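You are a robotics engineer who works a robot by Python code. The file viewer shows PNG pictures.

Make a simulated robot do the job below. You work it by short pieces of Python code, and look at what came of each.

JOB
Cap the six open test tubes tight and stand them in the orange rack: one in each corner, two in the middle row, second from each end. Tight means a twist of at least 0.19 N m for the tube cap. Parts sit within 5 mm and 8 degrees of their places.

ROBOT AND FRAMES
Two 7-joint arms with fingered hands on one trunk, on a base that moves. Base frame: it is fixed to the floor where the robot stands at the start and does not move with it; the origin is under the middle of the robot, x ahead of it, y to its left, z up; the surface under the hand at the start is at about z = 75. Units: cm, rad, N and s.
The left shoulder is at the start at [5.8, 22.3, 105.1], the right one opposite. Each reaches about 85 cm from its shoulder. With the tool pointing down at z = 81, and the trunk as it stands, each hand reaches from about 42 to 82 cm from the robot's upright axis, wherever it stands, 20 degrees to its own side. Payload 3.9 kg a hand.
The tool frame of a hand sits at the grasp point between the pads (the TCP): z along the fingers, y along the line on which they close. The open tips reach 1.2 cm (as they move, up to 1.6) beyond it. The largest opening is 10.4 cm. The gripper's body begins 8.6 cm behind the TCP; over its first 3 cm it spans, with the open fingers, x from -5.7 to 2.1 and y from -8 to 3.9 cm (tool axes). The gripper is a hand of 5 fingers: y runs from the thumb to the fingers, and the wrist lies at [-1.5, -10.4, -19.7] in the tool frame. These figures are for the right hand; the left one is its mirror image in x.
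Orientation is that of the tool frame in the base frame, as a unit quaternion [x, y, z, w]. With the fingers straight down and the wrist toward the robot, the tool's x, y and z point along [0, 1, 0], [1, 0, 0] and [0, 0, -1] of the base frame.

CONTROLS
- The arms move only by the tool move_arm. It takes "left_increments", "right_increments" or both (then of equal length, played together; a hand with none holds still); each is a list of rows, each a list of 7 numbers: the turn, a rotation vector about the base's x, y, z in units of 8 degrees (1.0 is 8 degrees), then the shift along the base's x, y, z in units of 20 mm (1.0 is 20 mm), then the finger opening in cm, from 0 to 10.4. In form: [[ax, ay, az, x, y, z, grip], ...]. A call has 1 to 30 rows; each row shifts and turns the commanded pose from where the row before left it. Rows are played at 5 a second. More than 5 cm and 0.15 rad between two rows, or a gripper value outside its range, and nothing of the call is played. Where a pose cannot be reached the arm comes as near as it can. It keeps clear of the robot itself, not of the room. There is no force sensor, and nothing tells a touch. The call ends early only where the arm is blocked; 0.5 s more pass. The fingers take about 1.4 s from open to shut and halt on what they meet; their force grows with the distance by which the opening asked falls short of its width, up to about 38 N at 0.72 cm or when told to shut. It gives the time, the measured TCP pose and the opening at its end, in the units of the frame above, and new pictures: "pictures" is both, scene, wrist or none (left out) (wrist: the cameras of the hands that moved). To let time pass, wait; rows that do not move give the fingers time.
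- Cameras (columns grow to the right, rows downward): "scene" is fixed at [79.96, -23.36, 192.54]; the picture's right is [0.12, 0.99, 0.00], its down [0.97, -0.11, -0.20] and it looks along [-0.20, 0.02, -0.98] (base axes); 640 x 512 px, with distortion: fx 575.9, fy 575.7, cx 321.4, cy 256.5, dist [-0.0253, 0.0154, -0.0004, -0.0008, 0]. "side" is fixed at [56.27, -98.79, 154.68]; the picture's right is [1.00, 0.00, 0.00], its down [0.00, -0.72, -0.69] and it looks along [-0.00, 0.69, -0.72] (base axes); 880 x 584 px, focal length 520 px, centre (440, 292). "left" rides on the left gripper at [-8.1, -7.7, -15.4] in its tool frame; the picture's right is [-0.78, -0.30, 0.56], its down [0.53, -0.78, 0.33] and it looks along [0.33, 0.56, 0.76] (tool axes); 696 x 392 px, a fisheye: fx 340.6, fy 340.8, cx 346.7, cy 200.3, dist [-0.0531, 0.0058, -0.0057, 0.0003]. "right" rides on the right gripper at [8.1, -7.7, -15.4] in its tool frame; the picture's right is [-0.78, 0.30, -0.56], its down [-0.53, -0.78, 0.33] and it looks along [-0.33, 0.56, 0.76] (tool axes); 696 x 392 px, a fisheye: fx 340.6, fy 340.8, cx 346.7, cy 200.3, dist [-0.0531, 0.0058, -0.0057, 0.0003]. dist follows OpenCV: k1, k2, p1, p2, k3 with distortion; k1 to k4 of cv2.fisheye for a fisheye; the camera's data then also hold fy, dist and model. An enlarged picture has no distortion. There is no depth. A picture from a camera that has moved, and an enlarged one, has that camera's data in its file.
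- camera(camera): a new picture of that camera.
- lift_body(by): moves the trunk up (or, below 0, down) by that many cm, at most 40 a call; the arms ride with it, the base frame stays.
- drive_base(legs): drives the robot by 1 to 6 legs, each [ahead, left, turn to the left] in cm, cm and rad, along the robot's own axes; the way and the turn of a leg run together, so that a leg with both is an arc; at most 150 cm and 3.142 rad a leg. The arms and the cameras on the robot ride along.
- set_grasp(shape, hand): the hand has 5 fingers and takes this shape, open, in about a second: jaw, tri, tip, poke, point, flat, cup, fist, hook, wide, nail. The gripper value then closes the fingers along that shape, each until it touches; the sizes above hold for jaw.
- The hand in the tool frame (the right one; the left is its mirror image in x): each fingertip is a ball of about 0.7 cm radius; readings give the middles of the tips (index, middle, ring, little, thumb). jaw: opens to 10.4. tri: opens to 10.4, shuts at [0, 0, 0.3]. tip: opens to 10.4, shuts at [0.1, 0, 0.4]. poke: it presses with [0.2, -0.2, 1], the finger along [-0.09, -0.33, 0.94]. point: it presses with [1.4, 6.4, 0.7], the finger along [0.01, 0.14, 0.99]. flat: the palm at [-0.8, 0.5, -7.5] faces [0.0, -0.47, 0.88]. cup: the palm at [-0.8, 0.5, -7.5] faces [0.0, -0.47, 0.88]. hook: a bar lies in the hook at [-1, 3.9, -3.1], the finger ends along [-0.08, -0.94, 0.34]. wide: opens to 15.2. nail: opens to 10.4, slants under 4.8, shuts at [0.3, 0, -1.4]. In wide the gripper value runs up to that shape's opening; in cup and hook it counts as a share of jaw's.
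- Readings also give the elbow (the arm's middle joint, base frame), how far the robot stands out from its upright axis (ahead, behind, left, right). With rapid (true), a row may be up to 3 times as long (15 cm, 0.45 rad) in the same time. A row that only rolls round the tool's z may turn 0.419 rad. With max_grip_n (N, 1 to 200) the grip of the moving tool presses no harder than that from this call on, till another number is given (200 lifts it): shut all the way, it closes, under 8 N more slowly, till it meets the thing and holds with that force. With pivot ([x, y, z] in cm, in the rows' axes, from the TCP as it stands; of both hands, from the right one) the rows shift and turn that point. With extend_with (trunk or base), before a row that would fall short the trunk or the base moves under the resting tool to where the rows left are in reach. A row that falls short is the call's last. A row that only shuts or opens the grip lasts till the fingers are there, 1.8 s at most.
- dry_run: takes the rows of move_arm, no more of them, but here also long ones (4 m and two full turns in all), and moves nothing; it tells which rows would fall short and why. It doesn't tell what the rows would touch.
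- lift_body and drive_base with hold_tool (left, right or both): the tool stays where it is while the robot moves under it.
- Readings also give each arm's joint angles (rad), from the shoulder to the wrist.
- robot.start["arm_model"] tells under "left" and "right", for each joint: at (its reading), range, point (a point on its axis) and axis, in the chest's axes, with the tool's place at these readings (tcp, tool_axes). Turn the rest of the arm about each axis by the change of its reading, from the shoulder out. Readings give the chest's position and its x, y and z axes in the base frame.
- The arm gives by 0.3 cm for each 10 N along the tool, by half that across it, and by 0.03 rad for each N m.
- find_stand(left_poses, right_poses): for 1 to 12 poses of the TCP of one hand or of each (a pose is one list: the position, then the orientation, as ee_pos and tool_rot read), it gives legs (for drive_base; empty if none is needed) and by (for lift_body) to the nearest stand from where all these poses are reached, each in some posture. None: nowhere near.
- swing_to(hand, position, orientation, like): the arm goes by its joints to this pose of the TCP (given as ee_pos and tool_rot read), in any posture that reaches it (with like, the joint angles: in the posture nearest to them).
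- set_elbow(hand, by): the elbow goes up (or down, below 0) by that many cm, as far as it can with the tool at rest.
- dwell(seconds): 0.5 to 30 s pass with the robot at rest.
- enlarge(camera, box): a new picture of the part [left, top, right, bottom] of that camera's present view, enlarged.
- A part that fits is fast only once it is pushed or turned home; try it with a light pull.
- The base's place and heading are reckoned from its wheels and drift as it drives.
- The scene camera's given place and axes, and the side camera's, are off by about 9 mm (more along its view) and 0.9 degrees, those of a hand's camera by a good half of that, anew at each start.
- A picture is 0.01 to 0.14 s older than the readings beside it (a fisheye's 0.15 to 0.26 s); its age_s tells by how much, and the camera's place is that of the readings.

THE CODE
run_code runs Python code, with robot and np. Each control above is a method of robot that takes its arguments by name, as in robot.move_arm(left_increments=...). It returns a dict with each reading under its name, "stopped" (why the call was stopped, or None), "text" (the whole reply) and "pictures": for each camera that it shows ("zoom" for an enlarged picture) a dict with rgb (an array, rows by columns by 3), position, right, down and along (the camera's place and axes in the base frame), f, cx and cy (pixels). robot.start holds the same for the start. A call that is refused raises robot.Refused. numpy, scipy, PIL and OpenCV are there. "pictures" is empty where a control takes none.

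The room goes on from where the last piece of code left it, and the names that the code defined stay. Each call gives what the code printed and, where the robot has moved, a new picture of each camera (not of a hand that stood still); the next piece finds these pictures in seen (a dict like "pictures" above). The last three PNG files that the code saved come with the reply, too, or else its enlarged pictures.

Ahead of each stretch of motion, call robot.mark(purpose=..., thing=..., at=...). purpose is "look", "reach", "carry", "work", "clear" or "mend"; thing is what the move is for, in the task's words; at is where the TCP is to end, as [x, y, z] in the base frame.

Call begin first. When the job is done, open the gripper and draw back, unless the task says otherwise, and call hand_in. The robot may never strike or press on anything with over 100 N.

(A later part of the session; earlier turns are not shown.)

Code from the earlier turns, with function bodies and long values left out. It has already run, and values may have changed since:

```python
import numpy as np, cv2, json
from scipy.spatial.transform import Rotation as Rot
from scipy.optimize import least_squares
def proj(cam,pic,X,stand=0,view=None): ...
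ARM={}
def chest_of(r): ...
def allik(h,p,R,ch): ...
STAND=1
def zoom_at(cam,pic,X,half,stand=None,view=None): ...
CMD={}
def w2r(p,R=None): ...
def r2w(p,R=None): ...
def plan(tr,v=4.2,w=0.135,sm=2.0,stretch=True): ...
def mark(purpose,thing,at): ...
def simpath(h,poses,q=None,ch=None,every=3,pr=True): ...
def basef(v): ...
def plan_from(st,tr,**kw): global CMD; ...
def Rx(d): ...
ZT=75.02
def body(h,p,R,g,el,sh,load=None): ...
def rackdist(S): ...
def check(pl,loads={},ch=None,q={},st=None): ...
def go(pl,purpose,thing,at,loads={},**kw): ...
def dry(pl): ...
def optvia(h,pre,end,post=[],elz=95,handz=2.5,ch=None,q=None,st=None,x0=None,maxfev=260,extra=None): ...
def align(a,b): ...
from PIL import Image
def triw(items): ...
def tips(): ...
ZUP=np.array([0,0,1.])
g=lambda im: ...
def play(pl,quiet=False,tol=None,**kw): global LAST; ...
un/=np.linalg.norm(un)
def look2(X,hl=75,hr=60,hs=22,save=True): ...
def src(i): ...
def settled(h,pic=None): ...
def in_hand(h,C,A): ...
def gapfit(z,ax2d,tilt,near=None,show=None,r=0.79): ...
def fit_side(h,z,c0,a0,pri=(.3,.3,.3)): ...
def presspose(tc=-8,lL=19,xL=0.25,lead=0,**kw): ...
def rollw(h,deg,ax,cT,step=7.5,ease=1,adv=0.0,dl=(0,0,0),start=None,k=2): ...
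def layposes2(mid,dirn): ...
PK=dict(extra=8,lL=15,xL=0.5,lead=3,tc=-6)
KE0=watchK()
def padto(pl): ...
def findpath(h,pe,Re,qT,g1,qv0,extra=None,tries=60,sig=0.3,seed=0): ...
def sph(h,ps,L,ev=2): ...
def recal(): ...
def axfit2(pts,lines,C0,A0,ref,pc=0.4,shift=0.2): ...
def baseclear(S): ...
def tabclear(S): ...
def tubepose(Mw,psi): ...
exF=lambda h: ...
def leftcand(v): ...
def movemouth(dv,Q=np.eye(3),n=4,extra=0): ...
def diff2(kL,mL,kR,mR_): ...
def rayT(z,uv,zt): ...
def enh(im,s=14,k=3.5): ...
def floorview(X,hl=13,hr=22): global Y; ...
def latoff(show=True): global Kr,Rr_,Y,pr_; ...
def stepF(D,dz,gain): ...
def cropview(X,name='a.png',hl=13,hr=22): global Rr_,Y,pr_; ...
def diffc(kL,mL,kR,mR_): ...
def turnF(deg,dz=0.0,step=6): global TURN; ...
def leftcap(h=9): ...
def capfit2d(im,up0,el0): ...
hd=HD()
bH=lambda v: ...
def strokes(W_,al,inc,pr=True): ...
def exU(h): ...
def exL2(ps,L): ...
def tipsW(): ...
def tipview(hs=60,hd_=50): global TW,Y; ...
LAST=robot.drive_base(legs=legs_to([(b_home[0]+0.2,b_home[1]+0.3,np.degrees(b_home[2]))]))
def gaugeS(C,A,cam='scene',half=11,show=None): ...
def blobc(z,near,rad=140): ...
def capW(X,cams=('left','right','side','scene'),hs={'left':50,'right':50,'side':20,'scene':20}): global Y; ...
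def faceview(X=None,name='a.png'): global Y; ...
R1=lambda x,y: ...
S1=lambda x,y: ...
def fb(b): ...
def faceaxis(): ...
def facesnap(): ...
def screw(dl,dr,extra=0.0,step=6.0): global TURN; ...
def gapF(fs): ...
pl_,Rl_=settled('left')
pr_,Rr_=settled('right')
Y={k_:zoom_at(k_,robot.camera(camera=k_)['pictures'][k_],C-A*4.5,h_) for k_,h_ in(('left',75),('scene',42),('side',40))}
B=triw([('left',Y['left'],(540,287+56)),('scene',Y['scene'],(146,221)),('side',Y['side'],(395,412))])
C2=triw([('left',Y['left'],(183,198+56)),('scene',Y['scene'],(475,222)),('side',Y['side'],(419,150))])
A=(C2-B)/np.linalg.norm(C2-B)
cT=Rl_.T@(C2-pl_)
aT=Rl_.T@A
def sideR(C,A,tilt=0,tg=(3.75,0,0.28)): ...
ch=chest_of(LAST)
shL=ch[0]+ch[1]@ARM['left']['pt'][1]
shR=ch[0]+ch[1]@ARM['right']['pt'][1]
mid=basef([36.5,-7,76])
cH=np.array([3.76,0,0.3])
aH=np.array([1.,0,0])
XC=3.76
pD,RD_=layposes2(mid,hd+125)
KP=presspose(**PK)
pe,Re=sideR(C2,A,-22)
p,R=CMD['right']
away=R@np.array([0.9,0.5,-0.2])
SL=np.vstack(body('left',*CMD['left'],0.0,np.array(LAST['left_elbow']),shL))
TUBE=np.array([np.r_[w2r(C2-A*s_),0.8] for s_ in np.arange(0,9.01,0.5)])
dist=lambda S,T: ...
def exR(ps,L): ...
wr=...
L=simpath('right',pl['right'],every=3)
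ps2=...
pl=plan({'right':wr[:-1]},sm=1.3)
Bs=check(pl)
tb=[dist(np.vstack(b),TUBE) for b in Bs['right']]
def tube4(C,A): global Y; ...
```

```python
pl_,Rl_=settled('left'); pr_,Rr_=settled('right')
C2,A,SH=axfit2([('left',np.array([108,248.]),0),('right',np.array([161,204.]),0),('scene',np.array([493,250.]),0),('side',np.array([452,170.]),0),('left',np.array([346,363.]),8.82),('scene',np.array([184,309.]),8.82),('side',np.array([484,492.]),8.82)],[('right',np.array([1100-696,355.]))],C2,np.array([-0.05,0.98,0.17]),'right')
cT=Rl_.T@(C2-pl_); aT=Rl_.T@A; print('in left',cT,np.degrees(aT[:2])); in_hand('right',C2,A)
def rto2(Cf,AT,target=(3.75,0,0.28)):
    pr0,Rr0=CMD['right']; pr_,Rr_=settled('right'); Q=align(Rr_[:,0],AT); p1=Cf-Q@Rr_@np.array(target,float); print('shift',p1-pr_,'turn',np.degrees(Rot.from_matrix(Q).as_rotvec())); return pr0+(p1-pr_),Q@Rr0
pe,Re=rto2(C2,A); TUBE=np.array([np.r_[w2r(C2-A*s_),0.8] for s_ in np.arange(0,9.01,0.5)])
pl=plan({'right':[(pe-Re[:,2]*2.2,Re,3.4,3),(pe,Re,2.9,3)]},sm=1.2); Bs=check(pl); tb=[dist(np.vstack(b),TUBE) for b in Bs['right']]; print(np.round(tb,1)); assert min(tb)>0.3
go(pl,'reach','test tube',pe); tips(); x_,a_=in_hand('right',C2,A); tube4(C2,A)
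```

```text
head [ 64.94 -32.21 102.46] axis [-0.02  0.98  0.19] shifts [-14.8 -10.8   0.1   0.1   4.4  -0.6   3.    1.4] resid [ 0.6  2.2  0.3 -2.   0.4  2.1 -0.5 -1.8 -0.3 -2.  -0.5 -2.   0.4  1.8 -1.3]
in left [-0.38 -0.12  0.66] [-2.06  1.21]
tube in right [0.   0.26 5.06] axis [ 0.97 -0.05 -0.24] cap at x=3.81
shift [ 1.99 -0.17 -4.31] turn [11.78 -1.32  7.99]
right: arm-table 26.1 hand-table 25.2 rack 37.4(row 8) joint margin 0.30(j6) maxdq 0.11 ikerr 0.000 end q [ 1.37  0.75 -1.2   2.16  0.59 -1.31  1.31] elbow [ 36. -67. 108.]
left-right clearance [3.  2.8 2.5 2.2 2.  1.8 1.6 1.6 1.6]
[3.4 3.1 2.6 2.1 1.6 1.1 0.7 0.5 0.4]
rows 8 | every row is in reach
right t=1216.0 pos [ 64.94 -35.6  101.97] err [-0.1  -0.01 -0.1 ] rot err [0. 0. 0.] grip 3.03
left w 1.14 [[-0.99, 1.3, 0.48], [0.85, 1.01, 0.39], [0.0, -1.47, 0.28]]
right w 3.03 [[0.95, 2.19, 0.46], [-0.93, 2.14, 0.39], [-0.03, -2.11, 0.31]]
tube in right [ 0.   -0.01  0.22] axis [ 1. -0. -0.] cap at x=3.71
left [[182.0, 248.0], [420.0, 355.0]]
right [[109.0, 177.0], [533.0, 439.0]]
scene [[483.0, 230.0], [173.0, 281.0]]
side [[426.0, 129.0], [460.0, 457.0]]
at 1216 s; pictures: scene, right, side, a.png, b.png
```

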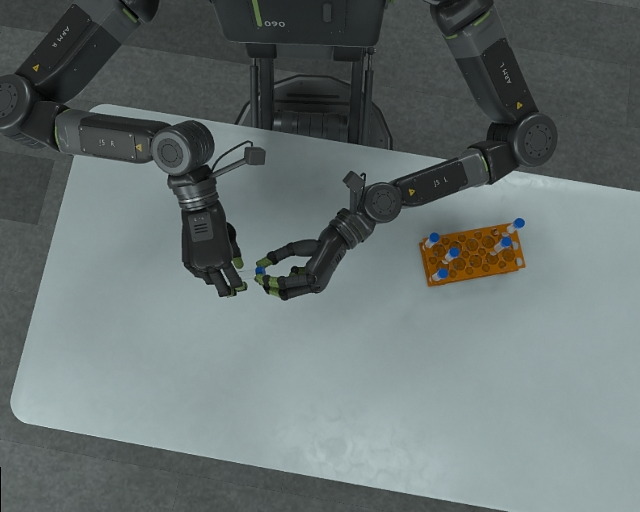

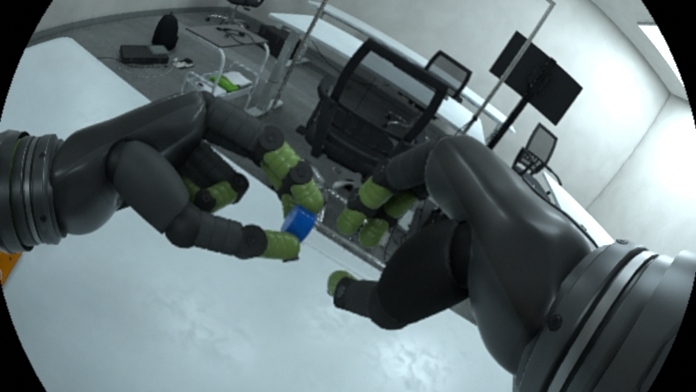

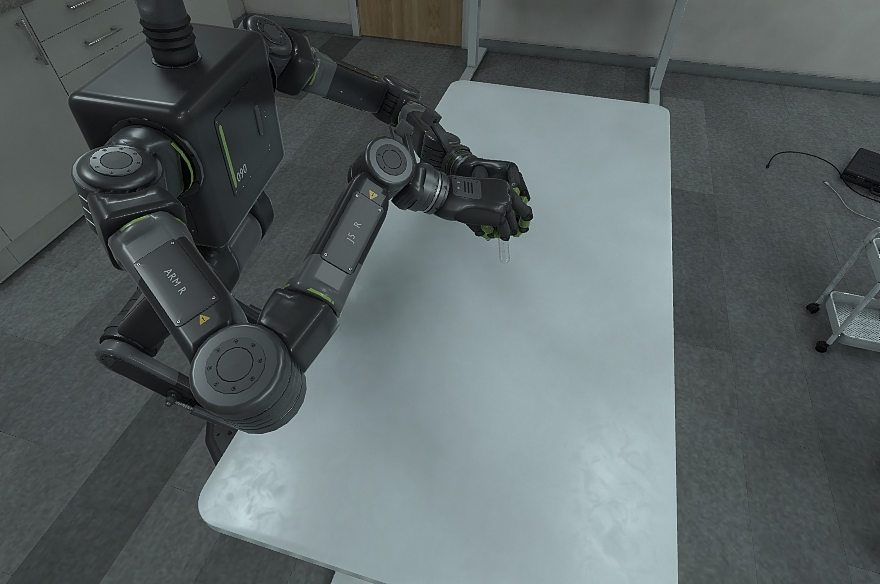

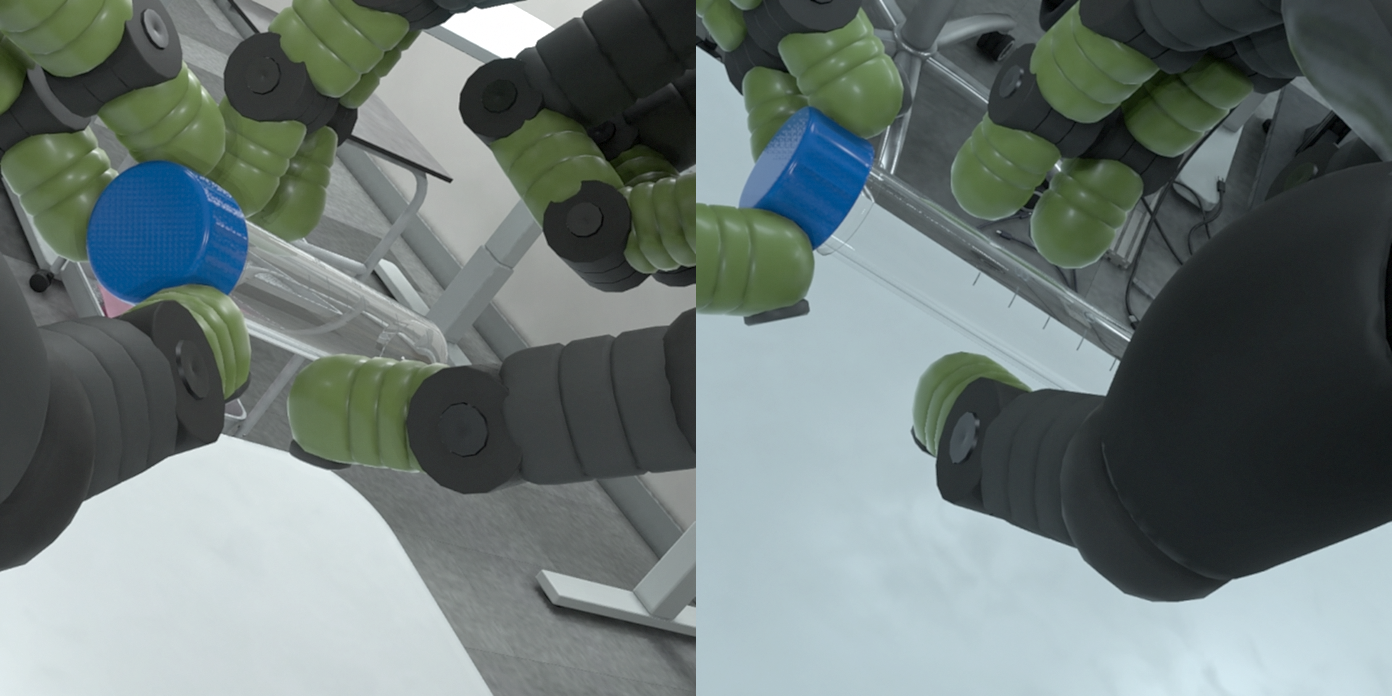

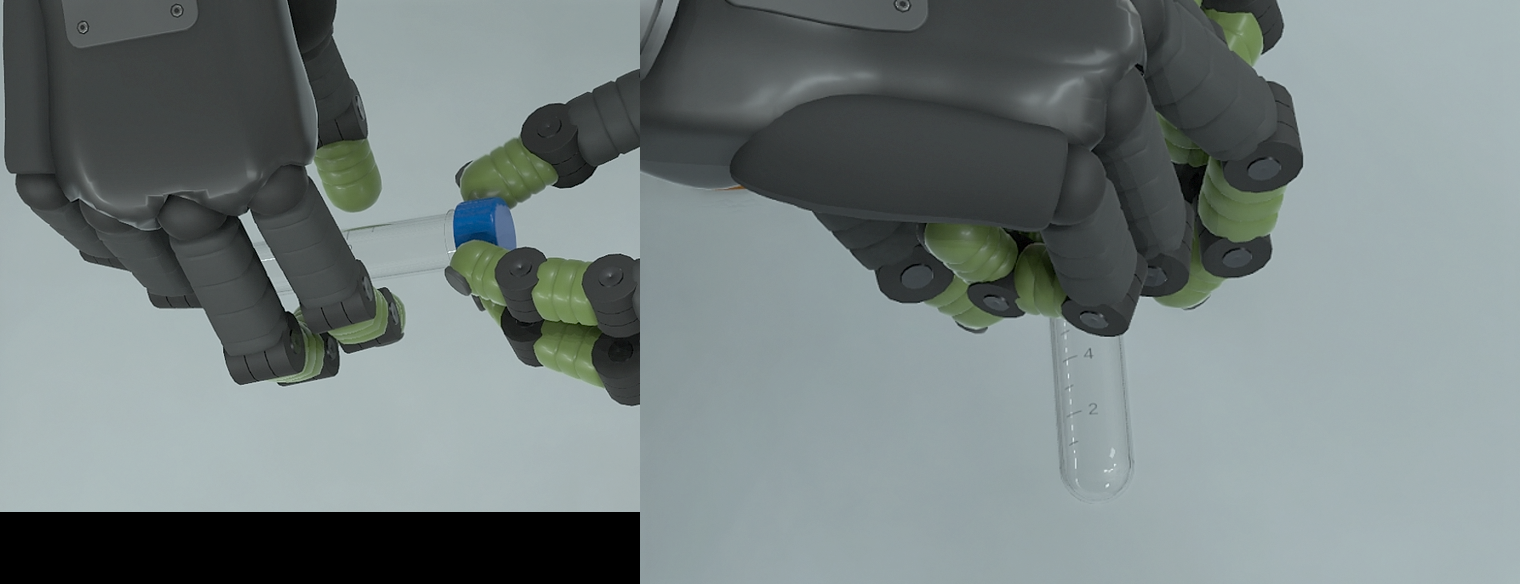

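```python
pr_,Rr_=settled('right'); Tw=pr_+np.array(LAST['right_fingertips'])[[0,1,4]]@Rr_.T; U=proj('left',Y['left'],Tw,STAND); print(U.round(0)); sL=np.array([340,408])-U[2]; print('shift',sL)
def fb(x):
    c=pr_+Rr_@[3.71,x[0],x[1]]; t=pr_+Rr_@[-5.1,x[0]+x[2],x[1]+x[3]]; uR=proj('right',Y['right'],np.array([c,t]),STAND); d=uR[1]-uR[0]; n=np.array([-d[1],d[0]])/np.linalg.norm(d); uL=proj('left',Y['left'],np.array([c,t]),STAND)+sL; dL=uL[1]-uL[0]; nL=np.array([-dL[1],dL[0]])/np.linalg.norm(dL)
    return np.r_[(np.array([112,180])-uR[0])@n/3,(np.array([330,316])-uR[0])@n/3,(np.array([167,236])-uL[0])@nL/5,(np.array([405,347])-uL[0])@nL/5,x[0]/0.15,(x[1]-0.22)/0.15,x[2:]/0.15]
s=least_squares(fb,[0,0.22,0,0]); off=s.x[:2]+s.x[2:]*0.42; print(s.x,s.fun.round(1),'tube at x=0:',off); assert np.linalg.norm(off-[0,0.28])<0.3
p,R=CMD['right']; q=p+R@np.r_[0,(off-[0,0.26])]; mark('reach','test tube',q); play({'right':[(p,R,2.9),(q,R,2.2),(q,R,1.9),(q,R,0.0)]},max_grip_n=8); tips(); tube4(C2,A)
cH,aH=fit_side('right',Y['right'],(3.75,0,0.26),(1,0,0))
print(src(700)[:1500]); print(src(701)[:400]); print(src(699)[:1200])
```

```text
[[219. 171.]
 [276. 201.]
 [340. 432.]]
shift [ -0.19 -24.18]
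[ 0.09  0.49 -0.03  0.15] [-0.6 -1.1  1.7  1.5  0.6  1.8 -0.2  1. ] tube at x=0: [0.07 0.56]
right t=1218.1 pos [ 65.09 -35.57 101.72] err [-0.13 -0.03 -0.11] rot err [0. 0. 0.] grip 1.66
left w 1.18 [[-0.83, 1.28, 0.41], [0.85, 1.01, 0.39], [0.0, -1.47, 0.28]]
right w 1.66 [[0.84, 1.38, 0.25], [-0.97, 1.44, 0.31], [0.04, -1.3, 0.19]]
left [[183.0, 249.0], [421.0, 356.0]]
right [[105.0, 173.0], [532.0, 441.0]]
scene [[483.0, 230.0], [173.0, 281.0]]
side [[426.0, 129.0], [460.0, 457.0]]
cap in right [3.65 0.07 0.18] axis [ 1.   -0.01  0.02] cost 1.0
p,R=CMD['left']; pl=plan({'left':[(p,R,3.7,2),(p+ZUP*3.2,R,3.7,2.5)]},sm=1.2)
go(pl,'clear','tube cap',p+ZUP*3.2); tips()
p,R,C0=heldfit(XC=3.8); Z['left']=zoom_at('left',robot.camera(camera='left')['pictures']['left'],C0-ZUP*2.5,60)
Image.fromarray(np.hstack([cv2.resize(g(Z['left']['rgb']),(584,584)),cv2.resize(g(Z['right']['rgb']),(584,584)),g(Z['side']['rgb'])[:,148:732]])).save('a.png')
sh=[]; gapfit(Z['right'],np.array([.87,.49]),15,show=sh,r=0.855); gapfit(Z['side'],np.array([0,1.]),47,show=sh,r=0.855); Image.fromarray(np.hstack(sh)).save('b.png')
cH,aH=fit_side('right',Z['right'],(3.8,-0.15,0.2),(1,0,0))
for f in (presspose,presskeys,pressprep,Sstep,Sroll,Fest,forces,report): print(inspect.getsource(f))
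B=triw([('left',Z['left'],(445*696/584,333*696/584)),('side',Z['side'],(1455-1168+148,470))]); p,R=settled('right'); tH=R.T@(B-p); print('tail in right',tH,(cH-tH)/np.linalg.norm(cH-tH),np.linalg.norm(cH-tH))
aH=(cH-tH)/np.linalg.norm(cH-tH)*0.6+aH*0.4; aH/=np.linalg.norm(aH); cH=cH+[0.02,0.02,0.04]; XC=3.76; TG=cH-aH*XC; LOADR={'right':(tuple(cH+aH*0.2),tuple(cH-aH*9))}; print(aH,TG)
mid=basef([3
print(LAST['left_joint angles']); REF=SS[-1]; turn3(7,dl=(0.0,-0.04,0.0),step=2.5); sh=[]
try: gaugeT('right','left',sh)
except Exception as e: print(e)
at 1218 s; pictures: scene, right, side, a.png, b.png
```

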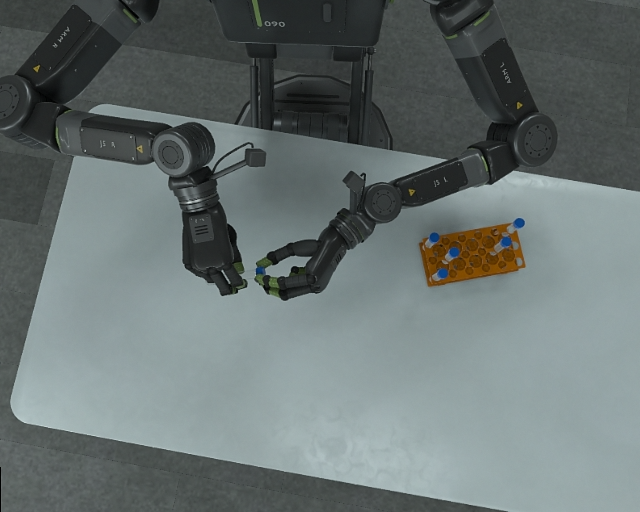

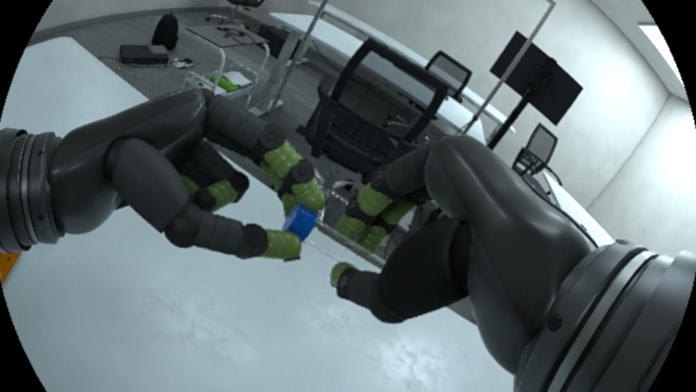

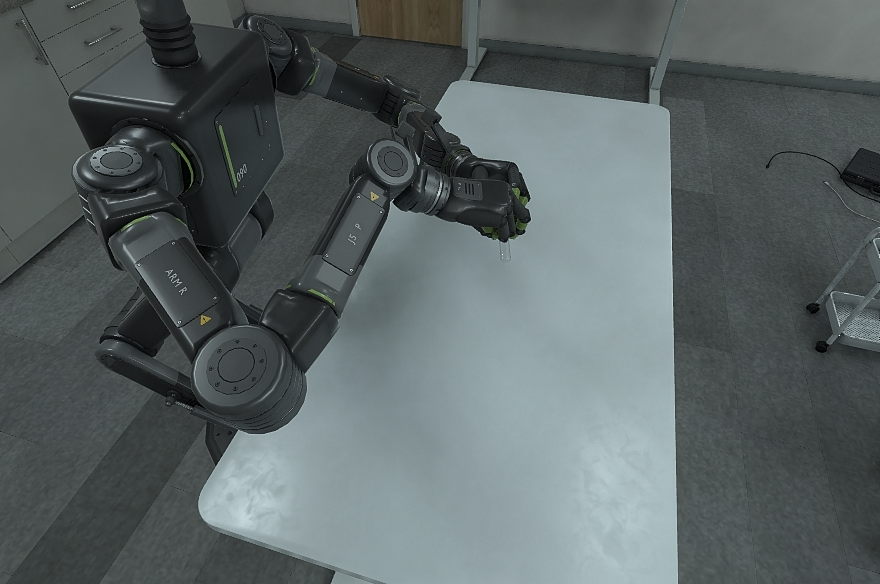

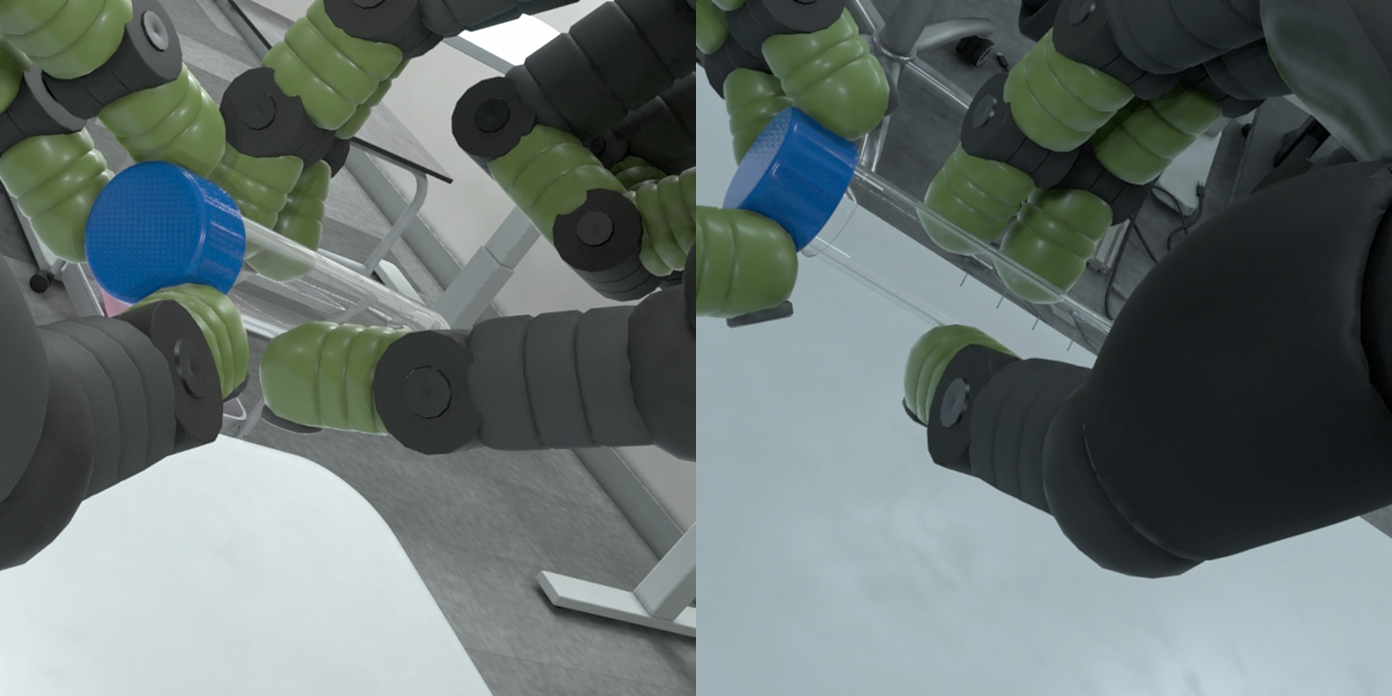

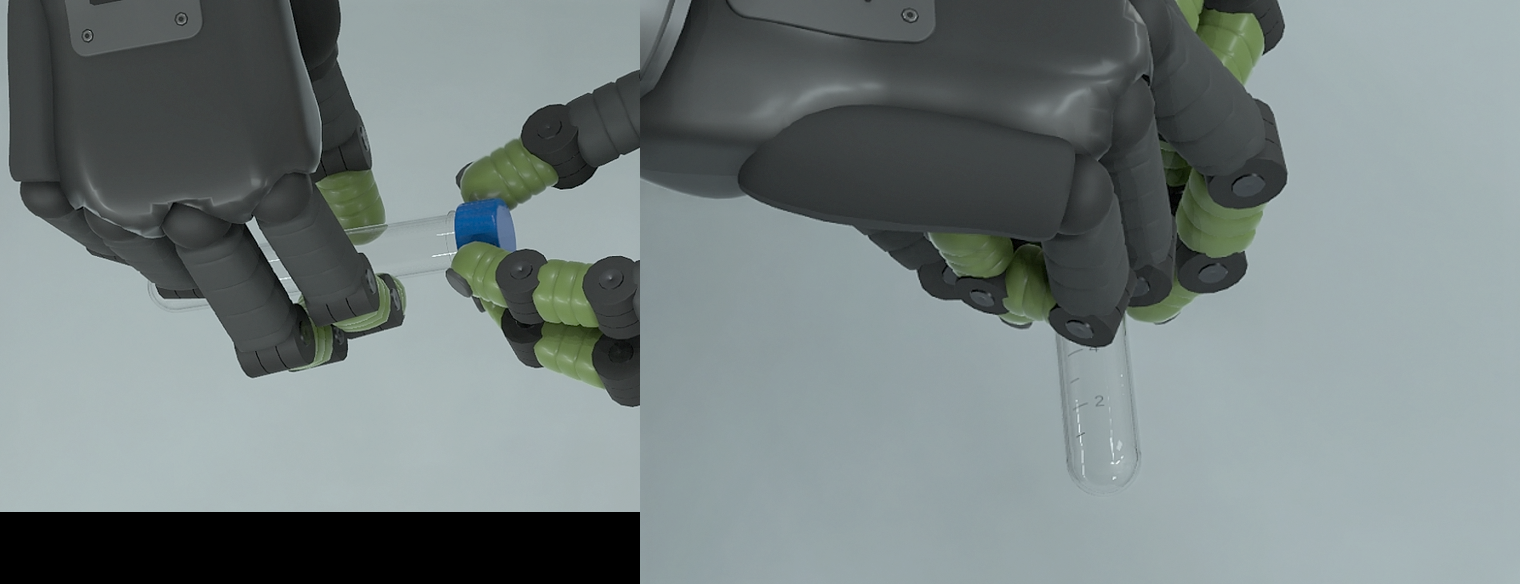

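```python
p,R=CMD['left']; pl=plan({'left':[(p,R,3.7,2),(p-R[:,2]*3.5,R,3.7,2.5)]},sm=1.2)
go(pl,'clear','tube cap',p-R[:,2]*3.5); tips(); pr_,Rr_=settled('right'); C2=pr_+Rr_@cH; tube4(C2,Rr_@aH)
cH,aH=fit_side('right',Y['right'],cH,aH); sh=[]
for hl in(48,36):
    z=zoom_at('right',robot.camera(camera='right')['pictures']['right'],C2-Rr_@aH*0.5,hl); gapfit(z,np.array([.85,.52]),15,show=sh,r=0.855)
try: gaugeS(C2,Rr_@aH,half=18,show=sh)
except Exception as e: print(e)
Image.fromarray(np.hstack(sh)).save('c.png')
```

```text
rows 7 | every row is in reach
left t=1220.7 pos [ 65.12 -27.87 102.62] err [ 0.2   0.05 -0.14] rot err [0. 0. 0.] grip 3.68
left w 3.68 [[-0.77, 2.49, 0.35], [0.95, 2.6, 0.4], [0.02, -2.67, 0.34]]
right w 1.58 [[0.84, 1.38, 0.25], [-0.94, 1.41, 0.45], [-0.04, -1.19, 0.27]]
left [[201.0, 262.0], [391.0, 336.0]]
right [[107.0, 182.0], [537.0, 439.0]]
scene [[483.0, 235.0], [171.0, 285.0]]
side [[425.0, 137.0], [461.0, 461.0]]
cap in right [ 3.68  0.01 -0.  ] axis [1.   0.02 0.02] cost 3.7
collar line 0.836 below cap centre; tilt 14 cost 18 score 300
collar line 0.836 below cap centre; tilt 14 cost 22 score 286
collar line 0.844 below cap centre; tilt 16 cost 11 score 449
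at 1221 s; pictures: scene, left, side, a.png, b.png, c.png
```

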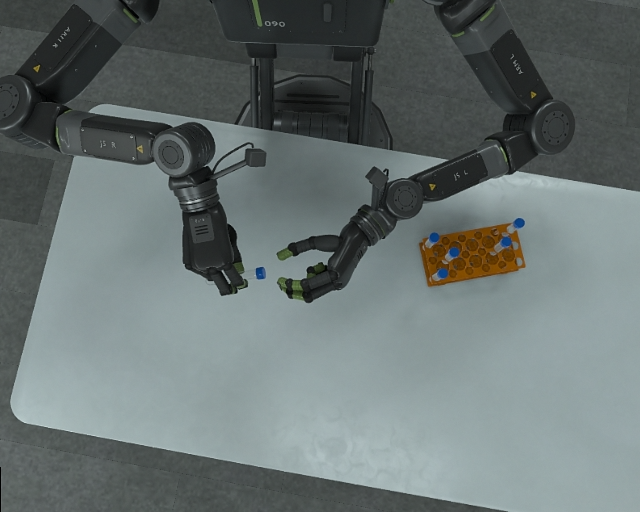

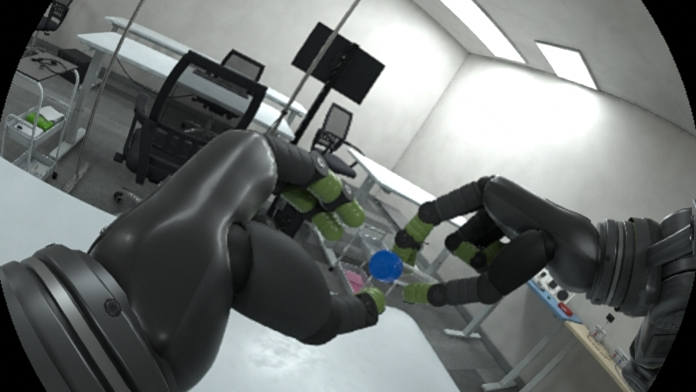

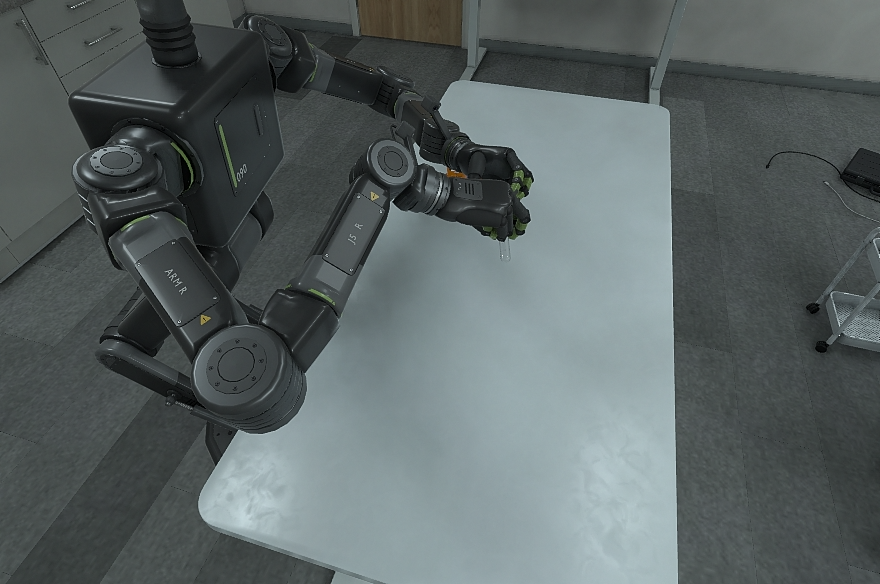

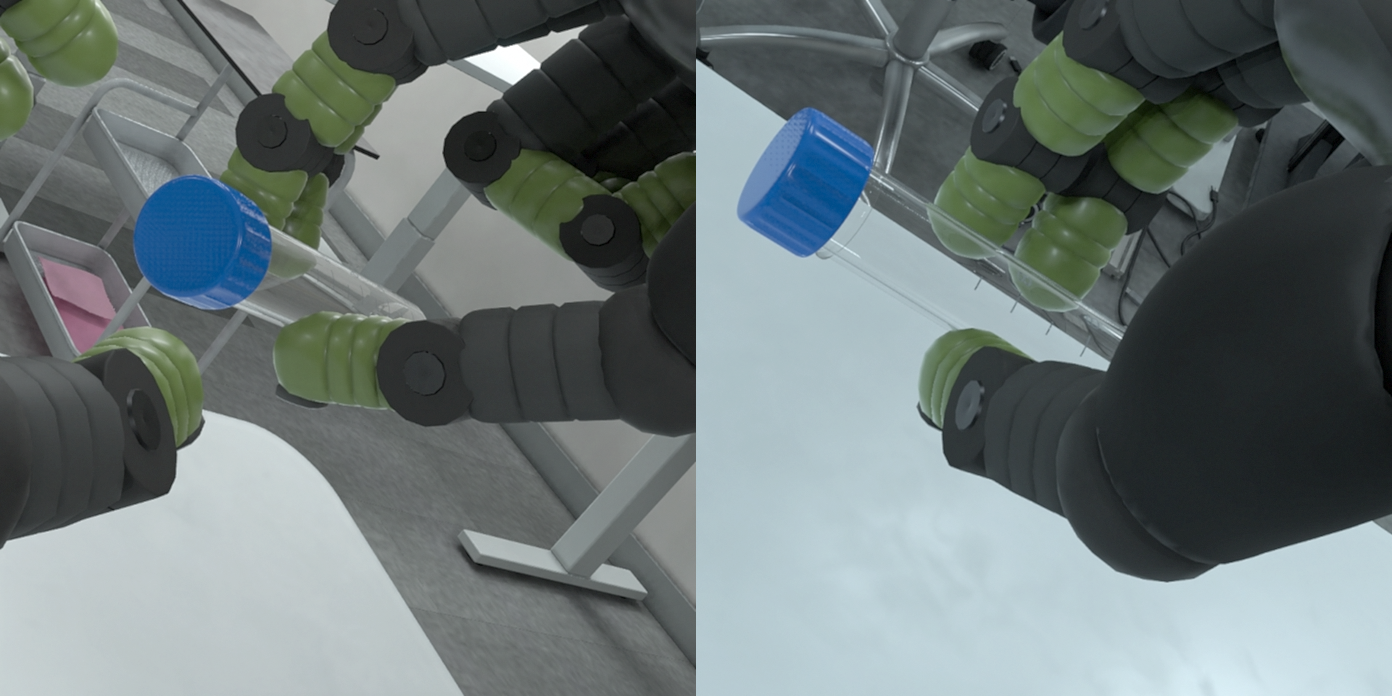

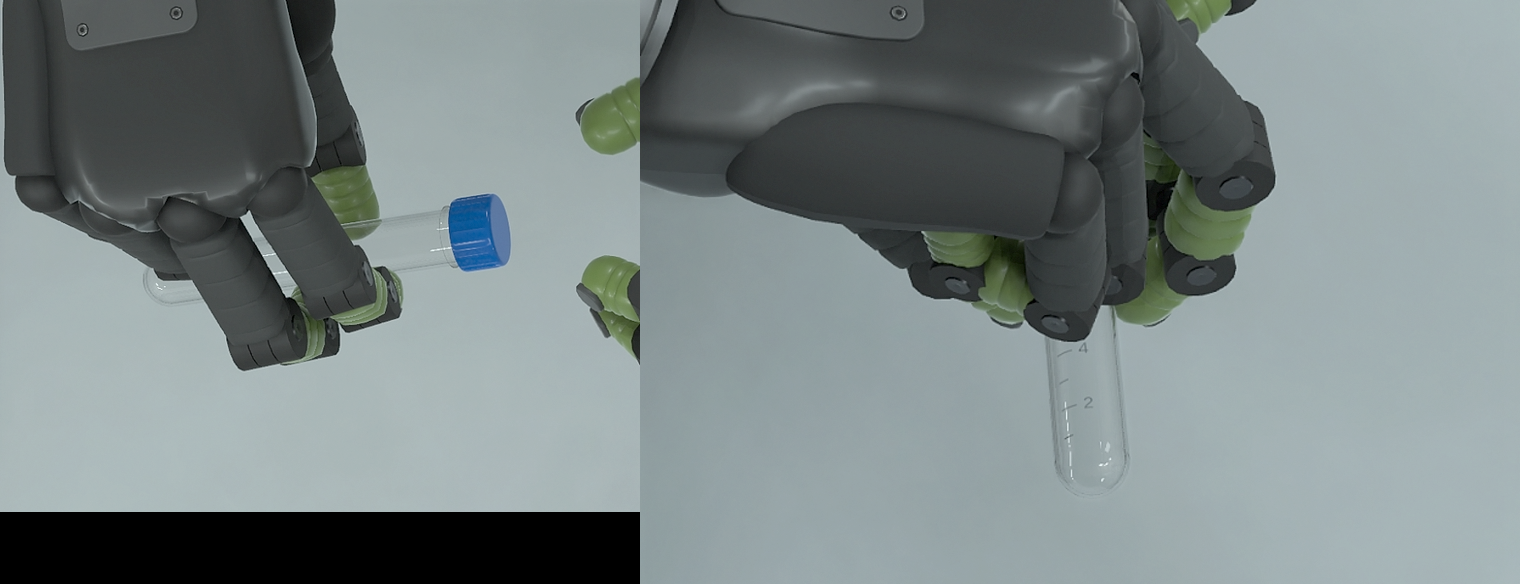

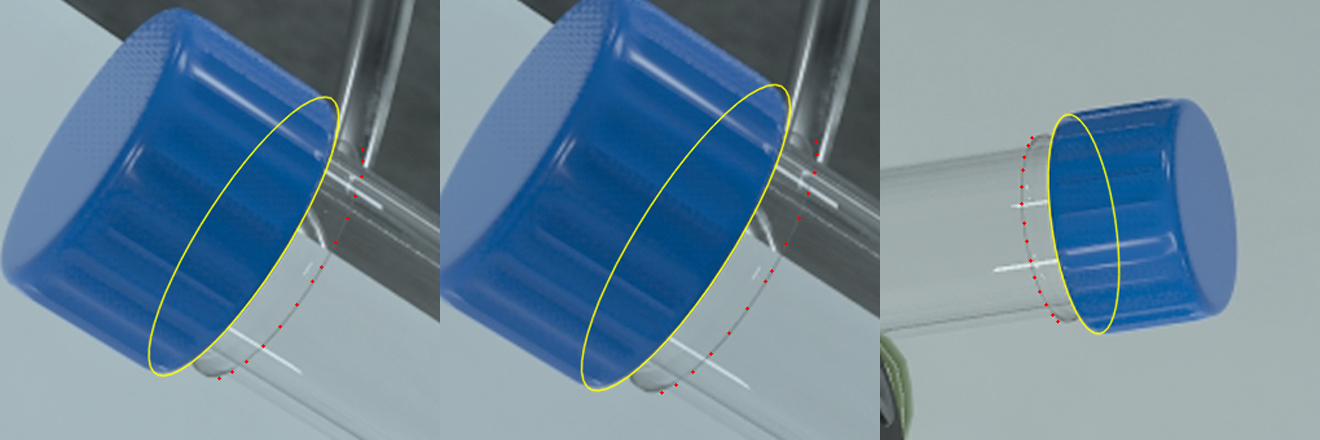

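```python
C3,A3_,SH=axfit2([('left',np.array([203,243.]),0),('right',np.array([110,182.]),0),('scene',np.array([480,232.]),0),('scene',np.array([167,281.]),8.82),('side',np.array([452,460.]),8.82)],[('right',np.array([330,316.])),('left',np.array([330,293.]))],C2,Rr_@aH,'right')
x_,a_=in_hand('right',C3,A3_); print(Rr_.T@(C3-pr_))
cH=np.array([3.70,0.05,0.14]); aH=aH*0.5+a_*0.5; aH/=np.linalg.norm(aH); XC=3.70; TG=cH-aH*XC; LOADR={'right':(tuple(cH+aH*0.2),tuple(cH-aH*9))}; print(aH,TG)
mid=basef([36.5,-7,76]); pD,RD_=layposes2(mid,hd+125); KP=presspose(**PK); ch=chest_of(LAST)
wait=(KP['left'][0]+ZUP*7.5+un*8.5,KP['left'][1],3.7); Q,mar,el=allik('left',wait[0],wait[1],ch); k=np.argmin(np.abs(Q[0,0]-KE0['rd']['left_joint angles']).sum(1)); qW=Q[0,0,k]; print(qW,el[k])
def exW(ps,L):
    S_=sph('left',ps,L,2); return 8*max(0,max(l[0][5] for l in L[3:])+0.4)+0.4*max(0,5-min(rackdist(S) for S in S_))
psL,LL=findpath('left',wait[0],wait[1],qW,3.7,(np.array(LAST['left_joint angles'])+qW)/2+[0,0,0,0,0,-0.3,0],extra=exW,tries=70,sig=0.25)
wr=optvia('right',[],(pD+ZUP*3,RD_,0.0),post=[(pD+ZUP*0.7,RD_,0.0,2)],elz=90,maxfev=80); psR=plan({'right':wr},sm=2)['right']
pl=padto({'right':psR,'left':psL}); Bs=check(pl,loads=LOADR); L=simpath('left',psL,every=3); d=dry(pl); print(len(psR),len(psL))
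```

```text
head [ 65.14 -32.15 102.17] axis [-0.02  0.98  0.17] shifts [ -2.  -18.3  -0.    0.   -1.6  -0.6  -4.   -0.9] resid [ 0.2  0.1 -0.1  0.1 -0.   0.2  0.1 -0.2  0.1  0.   0.4 -0.3]
tube in right [0.   0.06 0.03] axis [ 1.   -0.    0.02] cap at x=3.63
[3.63 0.06 0.11]
[1.   0.01 0.02] [0.   0.03 0.07]
[ 1.25  0.86 -1.75  1.96  2.36 -0.68 -1.13] [ 45.8   21.88 104.87]
left cost 1.69 rows 31 via [ 1.98  0.87 -1.39  1.76  1.42 -0.98  0.34] end [ 1.23  0.86 -1.73  1.96  2.34 -0.69 -1.12] [ 45.62  21.95 104.55]
right via [ 0.16  0.02 -0.13  0.01  0.15  0.07] cost 0.17
left: arm-table 14.9 hand-table 4.9 rack 5.5(row 30) joint margin 0.51(j4) maxdq 0.20 ikerr 0.000 end q [ 1.23  0.86 -1.73  1.96  2.34 -0.69 -1.12] elbow [ 46.  22. 105.]
right: arm-table 16.8 hand-table 0.5 rack 27.4(row 7) joint margin 0.29(j4) maxdq 0.10 ikerr 0.000 end q [ 1.03  0.78 -1.56  2.19  0.48 -1.05  0.99] elbow [ 32. -67. 100.]
left-right clearance [ 2.4  2.4  5.5  8.2 13.2 19.1 23.4 28.3 31.1 31.5 31.9 32.  32.  32.  32.  32.  32.  32.  32.  32.  29.5 25.1 20.5 16.2 12.2  9.   6.7  5.4  5.3  5.8  5.8]
left 0 [ 0.88  0.75 -1.07  2.01 -0.24 -0.3   2.48] el [43. 20. 97.] err 0.000 dq 0.01
left 3 [ 1.13  0.79 -1.16  1.96 -0.15 -0.42  2.39] el [ 46.  20. 103.] err 0.000 dq 0.10
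left 6 [ 1.5   0.83 -1.32  1.9   0.08 -0.56  2.18] el [ 48.  21. 111.] err 0.000 dq 0.13
left 9 [ 1.88  0.86 -1.51  1.83  0.43 -0.66  1.83] el [ 47.  22. 119.] err 0.000 dq 0.13
left 12 [ 2.18  0.87 -1.7   1.79  0.87 -0.7   1.34] el [ 44.  22. 125.] err 0.000 dq 0.18
left 15 [ 2.31  0.87 -1.81  1.76  1.32 -0.73  0.74] el [ 43.  22. 128.] err 0.000 dq 0.20
left 18 [ 2.25  0.86 -1.8   1.76  1.69 -0.78  0.16] el [ 44.  22. 127.] err 0.000 dq 0.18
left 21 [ 2.03  0.86 -1.76  1.79  1.95 -0.81 -0.32] el [ 46.  22. 122.] err 0.000 dq 0.15
left 24 [ 1.73  0.86 -1.74  1.85  2.14 -0.79 -0.69] el [ 48.  22. 116.] err 0.000 dq 0.11
left 27 [ 1.44  0.86 -1.73  1.91  2.27 -0.74 -0.96] el [ 47.  22. 109.] err 0.000 dq 0.09
left 30 [ 1.23  0.86 -1.73  1.96  2.34 -0.69 -1.12] el [ 46.  22. 105.] err 0.000 dq 0.06
rows 30 | every row is in reach
12 31
at 1221 s; pictures: scene, side
```

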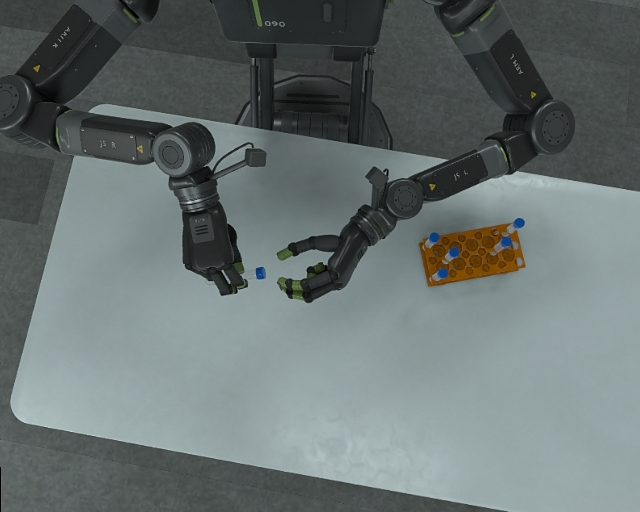

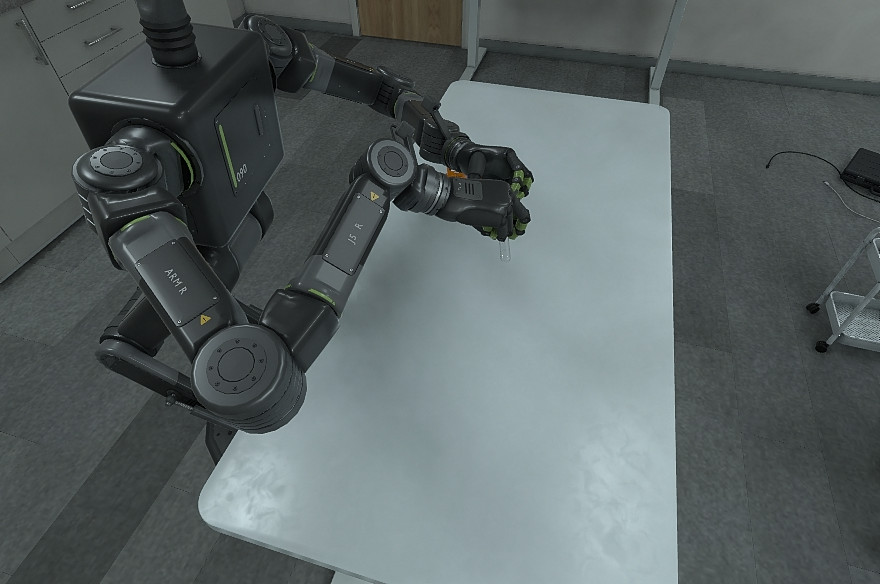

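```python
psR=plan({'right':wr},sm=2,v=2.2)['right']; pl=padto({'right':psR,'left':psL}); Bs=check(pl,loads=LOADR); n1=23
dd=[dist(np.vstack(l),np.vstack(r_)) for l,r_ in zip(Bs['left'],Bs['right'])]; assert min(dd)>2
mark('carry','test tube',pD); play({h:v[:n1+1] for h,v in pl.items()}); print(LAST['left_joint angles'],LAST['left_elbow']); assert LAST['stopped'] is None and LAST['left_joint angles'][5]<0
rest={h:v[n1:] for h,v in pl.items()}; Bs=check(rest,loads=LOADR); assert min(rackdist(np.vstack(x)) for x in Bs['left'])>4
play(rest); tips(); p,R=settled('right'); print('real',p,Rot.from_matrix(R@CMD['right'][1].T).as_rotvec(),LAST['right_joint angles'],LAST['left_joint angles'],LAST['left_elbow'])
Z=look2(p,hl=70,hr=72,hs=20); cH2,aH2=fit_side('right',Z['right'],cH,aH); p_,R_=settled('right'); print('gap',(p_+R_@cH)[2]-ZT-0.98,(p_+R_@cH2)[2]-ZT-0.98,'tail gap',(p_+R_@(cH-aH*8.82))[2]-ZT-0.775); E=recal()
```

```text
left: arm-table 14.9 hand-table 4.9 rack 5.5(row 30) joint margin 0.51(j4) maxdq 0.20 ikerr 0.000 end q [ 1.23  0.86 -1.73  1.96  2.34 -0.69 -1.12] elbow [ 46.  22. 105.]
right: arm-table 16.8 hand-table 0.5 rack 27.4(row 12) joint margin 0.29(j4) maxdq 0.05 ikerr 0.000 end q [ 1.03  0.78 -1.56  2.19  0.48 -1.05  0.99] elbow [ 32. -67. 100.]
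left-right clearance [ 2.4  2.3  4.8  7.5 10.7 14.9 18.7 21.6 24.7 27.9 31.1 31.8 31.4 31.1 31.1 31.4 31.9 32.  32.  32.  29.5 25.1 20.5 16.2 12.2  9.   6.7  5.4  5.3  5.8  5.8]
right t=1225.8 pos [ 49.99 -31.93  76.63] err [-0.03 -0.25 -0.06] rot err [ 0. -0.  0.] grip 1.58
left t=1225.8 pos [ 61.53 -17.92  98.67] err [-0.25 -0.05  0.01] rot err [-0. -0. -0.] grip 3.72
[1.834, 0.869, -1.74, 1.847, 2.086, -0.798, -0.576] [46.62, 21.72, 118.24]
left: arm-table 14.9 hand-table 4.9 rack 5.5(row 7) joint margin 0.52(j5) maxdq 0.11 ikerr 0.000 end q [ 1.23  0.86 -1.73  1.96  2.34 -0.69 -1.12] elbow [ 46.  22. 105.]
right: arm-table 16.8 hand-table 0.5 rack 27.6(row 0) joint margin 0.32(j4) maxdq 0.00 ikerr 0.000 end q [ 1.02  0.78 -1.55  2.19  0.48 -1.05  0.98] elbow [ 32. -67. 100.]
left-right clearance [16.2 12.2  9.   6.7  5.4  5.3  5.8  5.8]
right t=1227.8 pos [ 49.97 -31.94  76.61] err [-0.05 -0.26 -0.08] rot err [ 0. -0.  0.] grip 1.58
left t=1227.8 pos [ 43.04 -20.32  81.88] err [ 0.13 -0.01 -0.14] rot err [ 0.  0. -0.] grip 3.72
left w 3.72 [[-0.77, 2.49, 0.35], [0.95, 2.6, 0.4], [0.02, -2.67, 0.34]]
right w 1.58 [[0.84, 1.38, 0.25], [-0.94, 1.41, 0.45], [-0.04, -1.19, 0.27]]
real [ 49.87 -32.01  76.73] [ 0. -0.  0.] [1.021, 0.78, -1.548, 2.197, 0.473, -1.052, 0.984] [1.236, 0.86, -1.73, 1.951, 2.351, -0.691, -1.124] [45.86, 21.81, 104.49]
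cap in right [3.67 0.04 0.07] axis [1.   0.01 0.  ] cost 3.9
gap 0.7554978898259503 0.8240845954534604 tail gap 0.735620888737634
a unseen
b unseen
c unseen
d unseen
e unseen
[]
at 1228 s; pictures: scene, right, left, side, a.png, b.png
```

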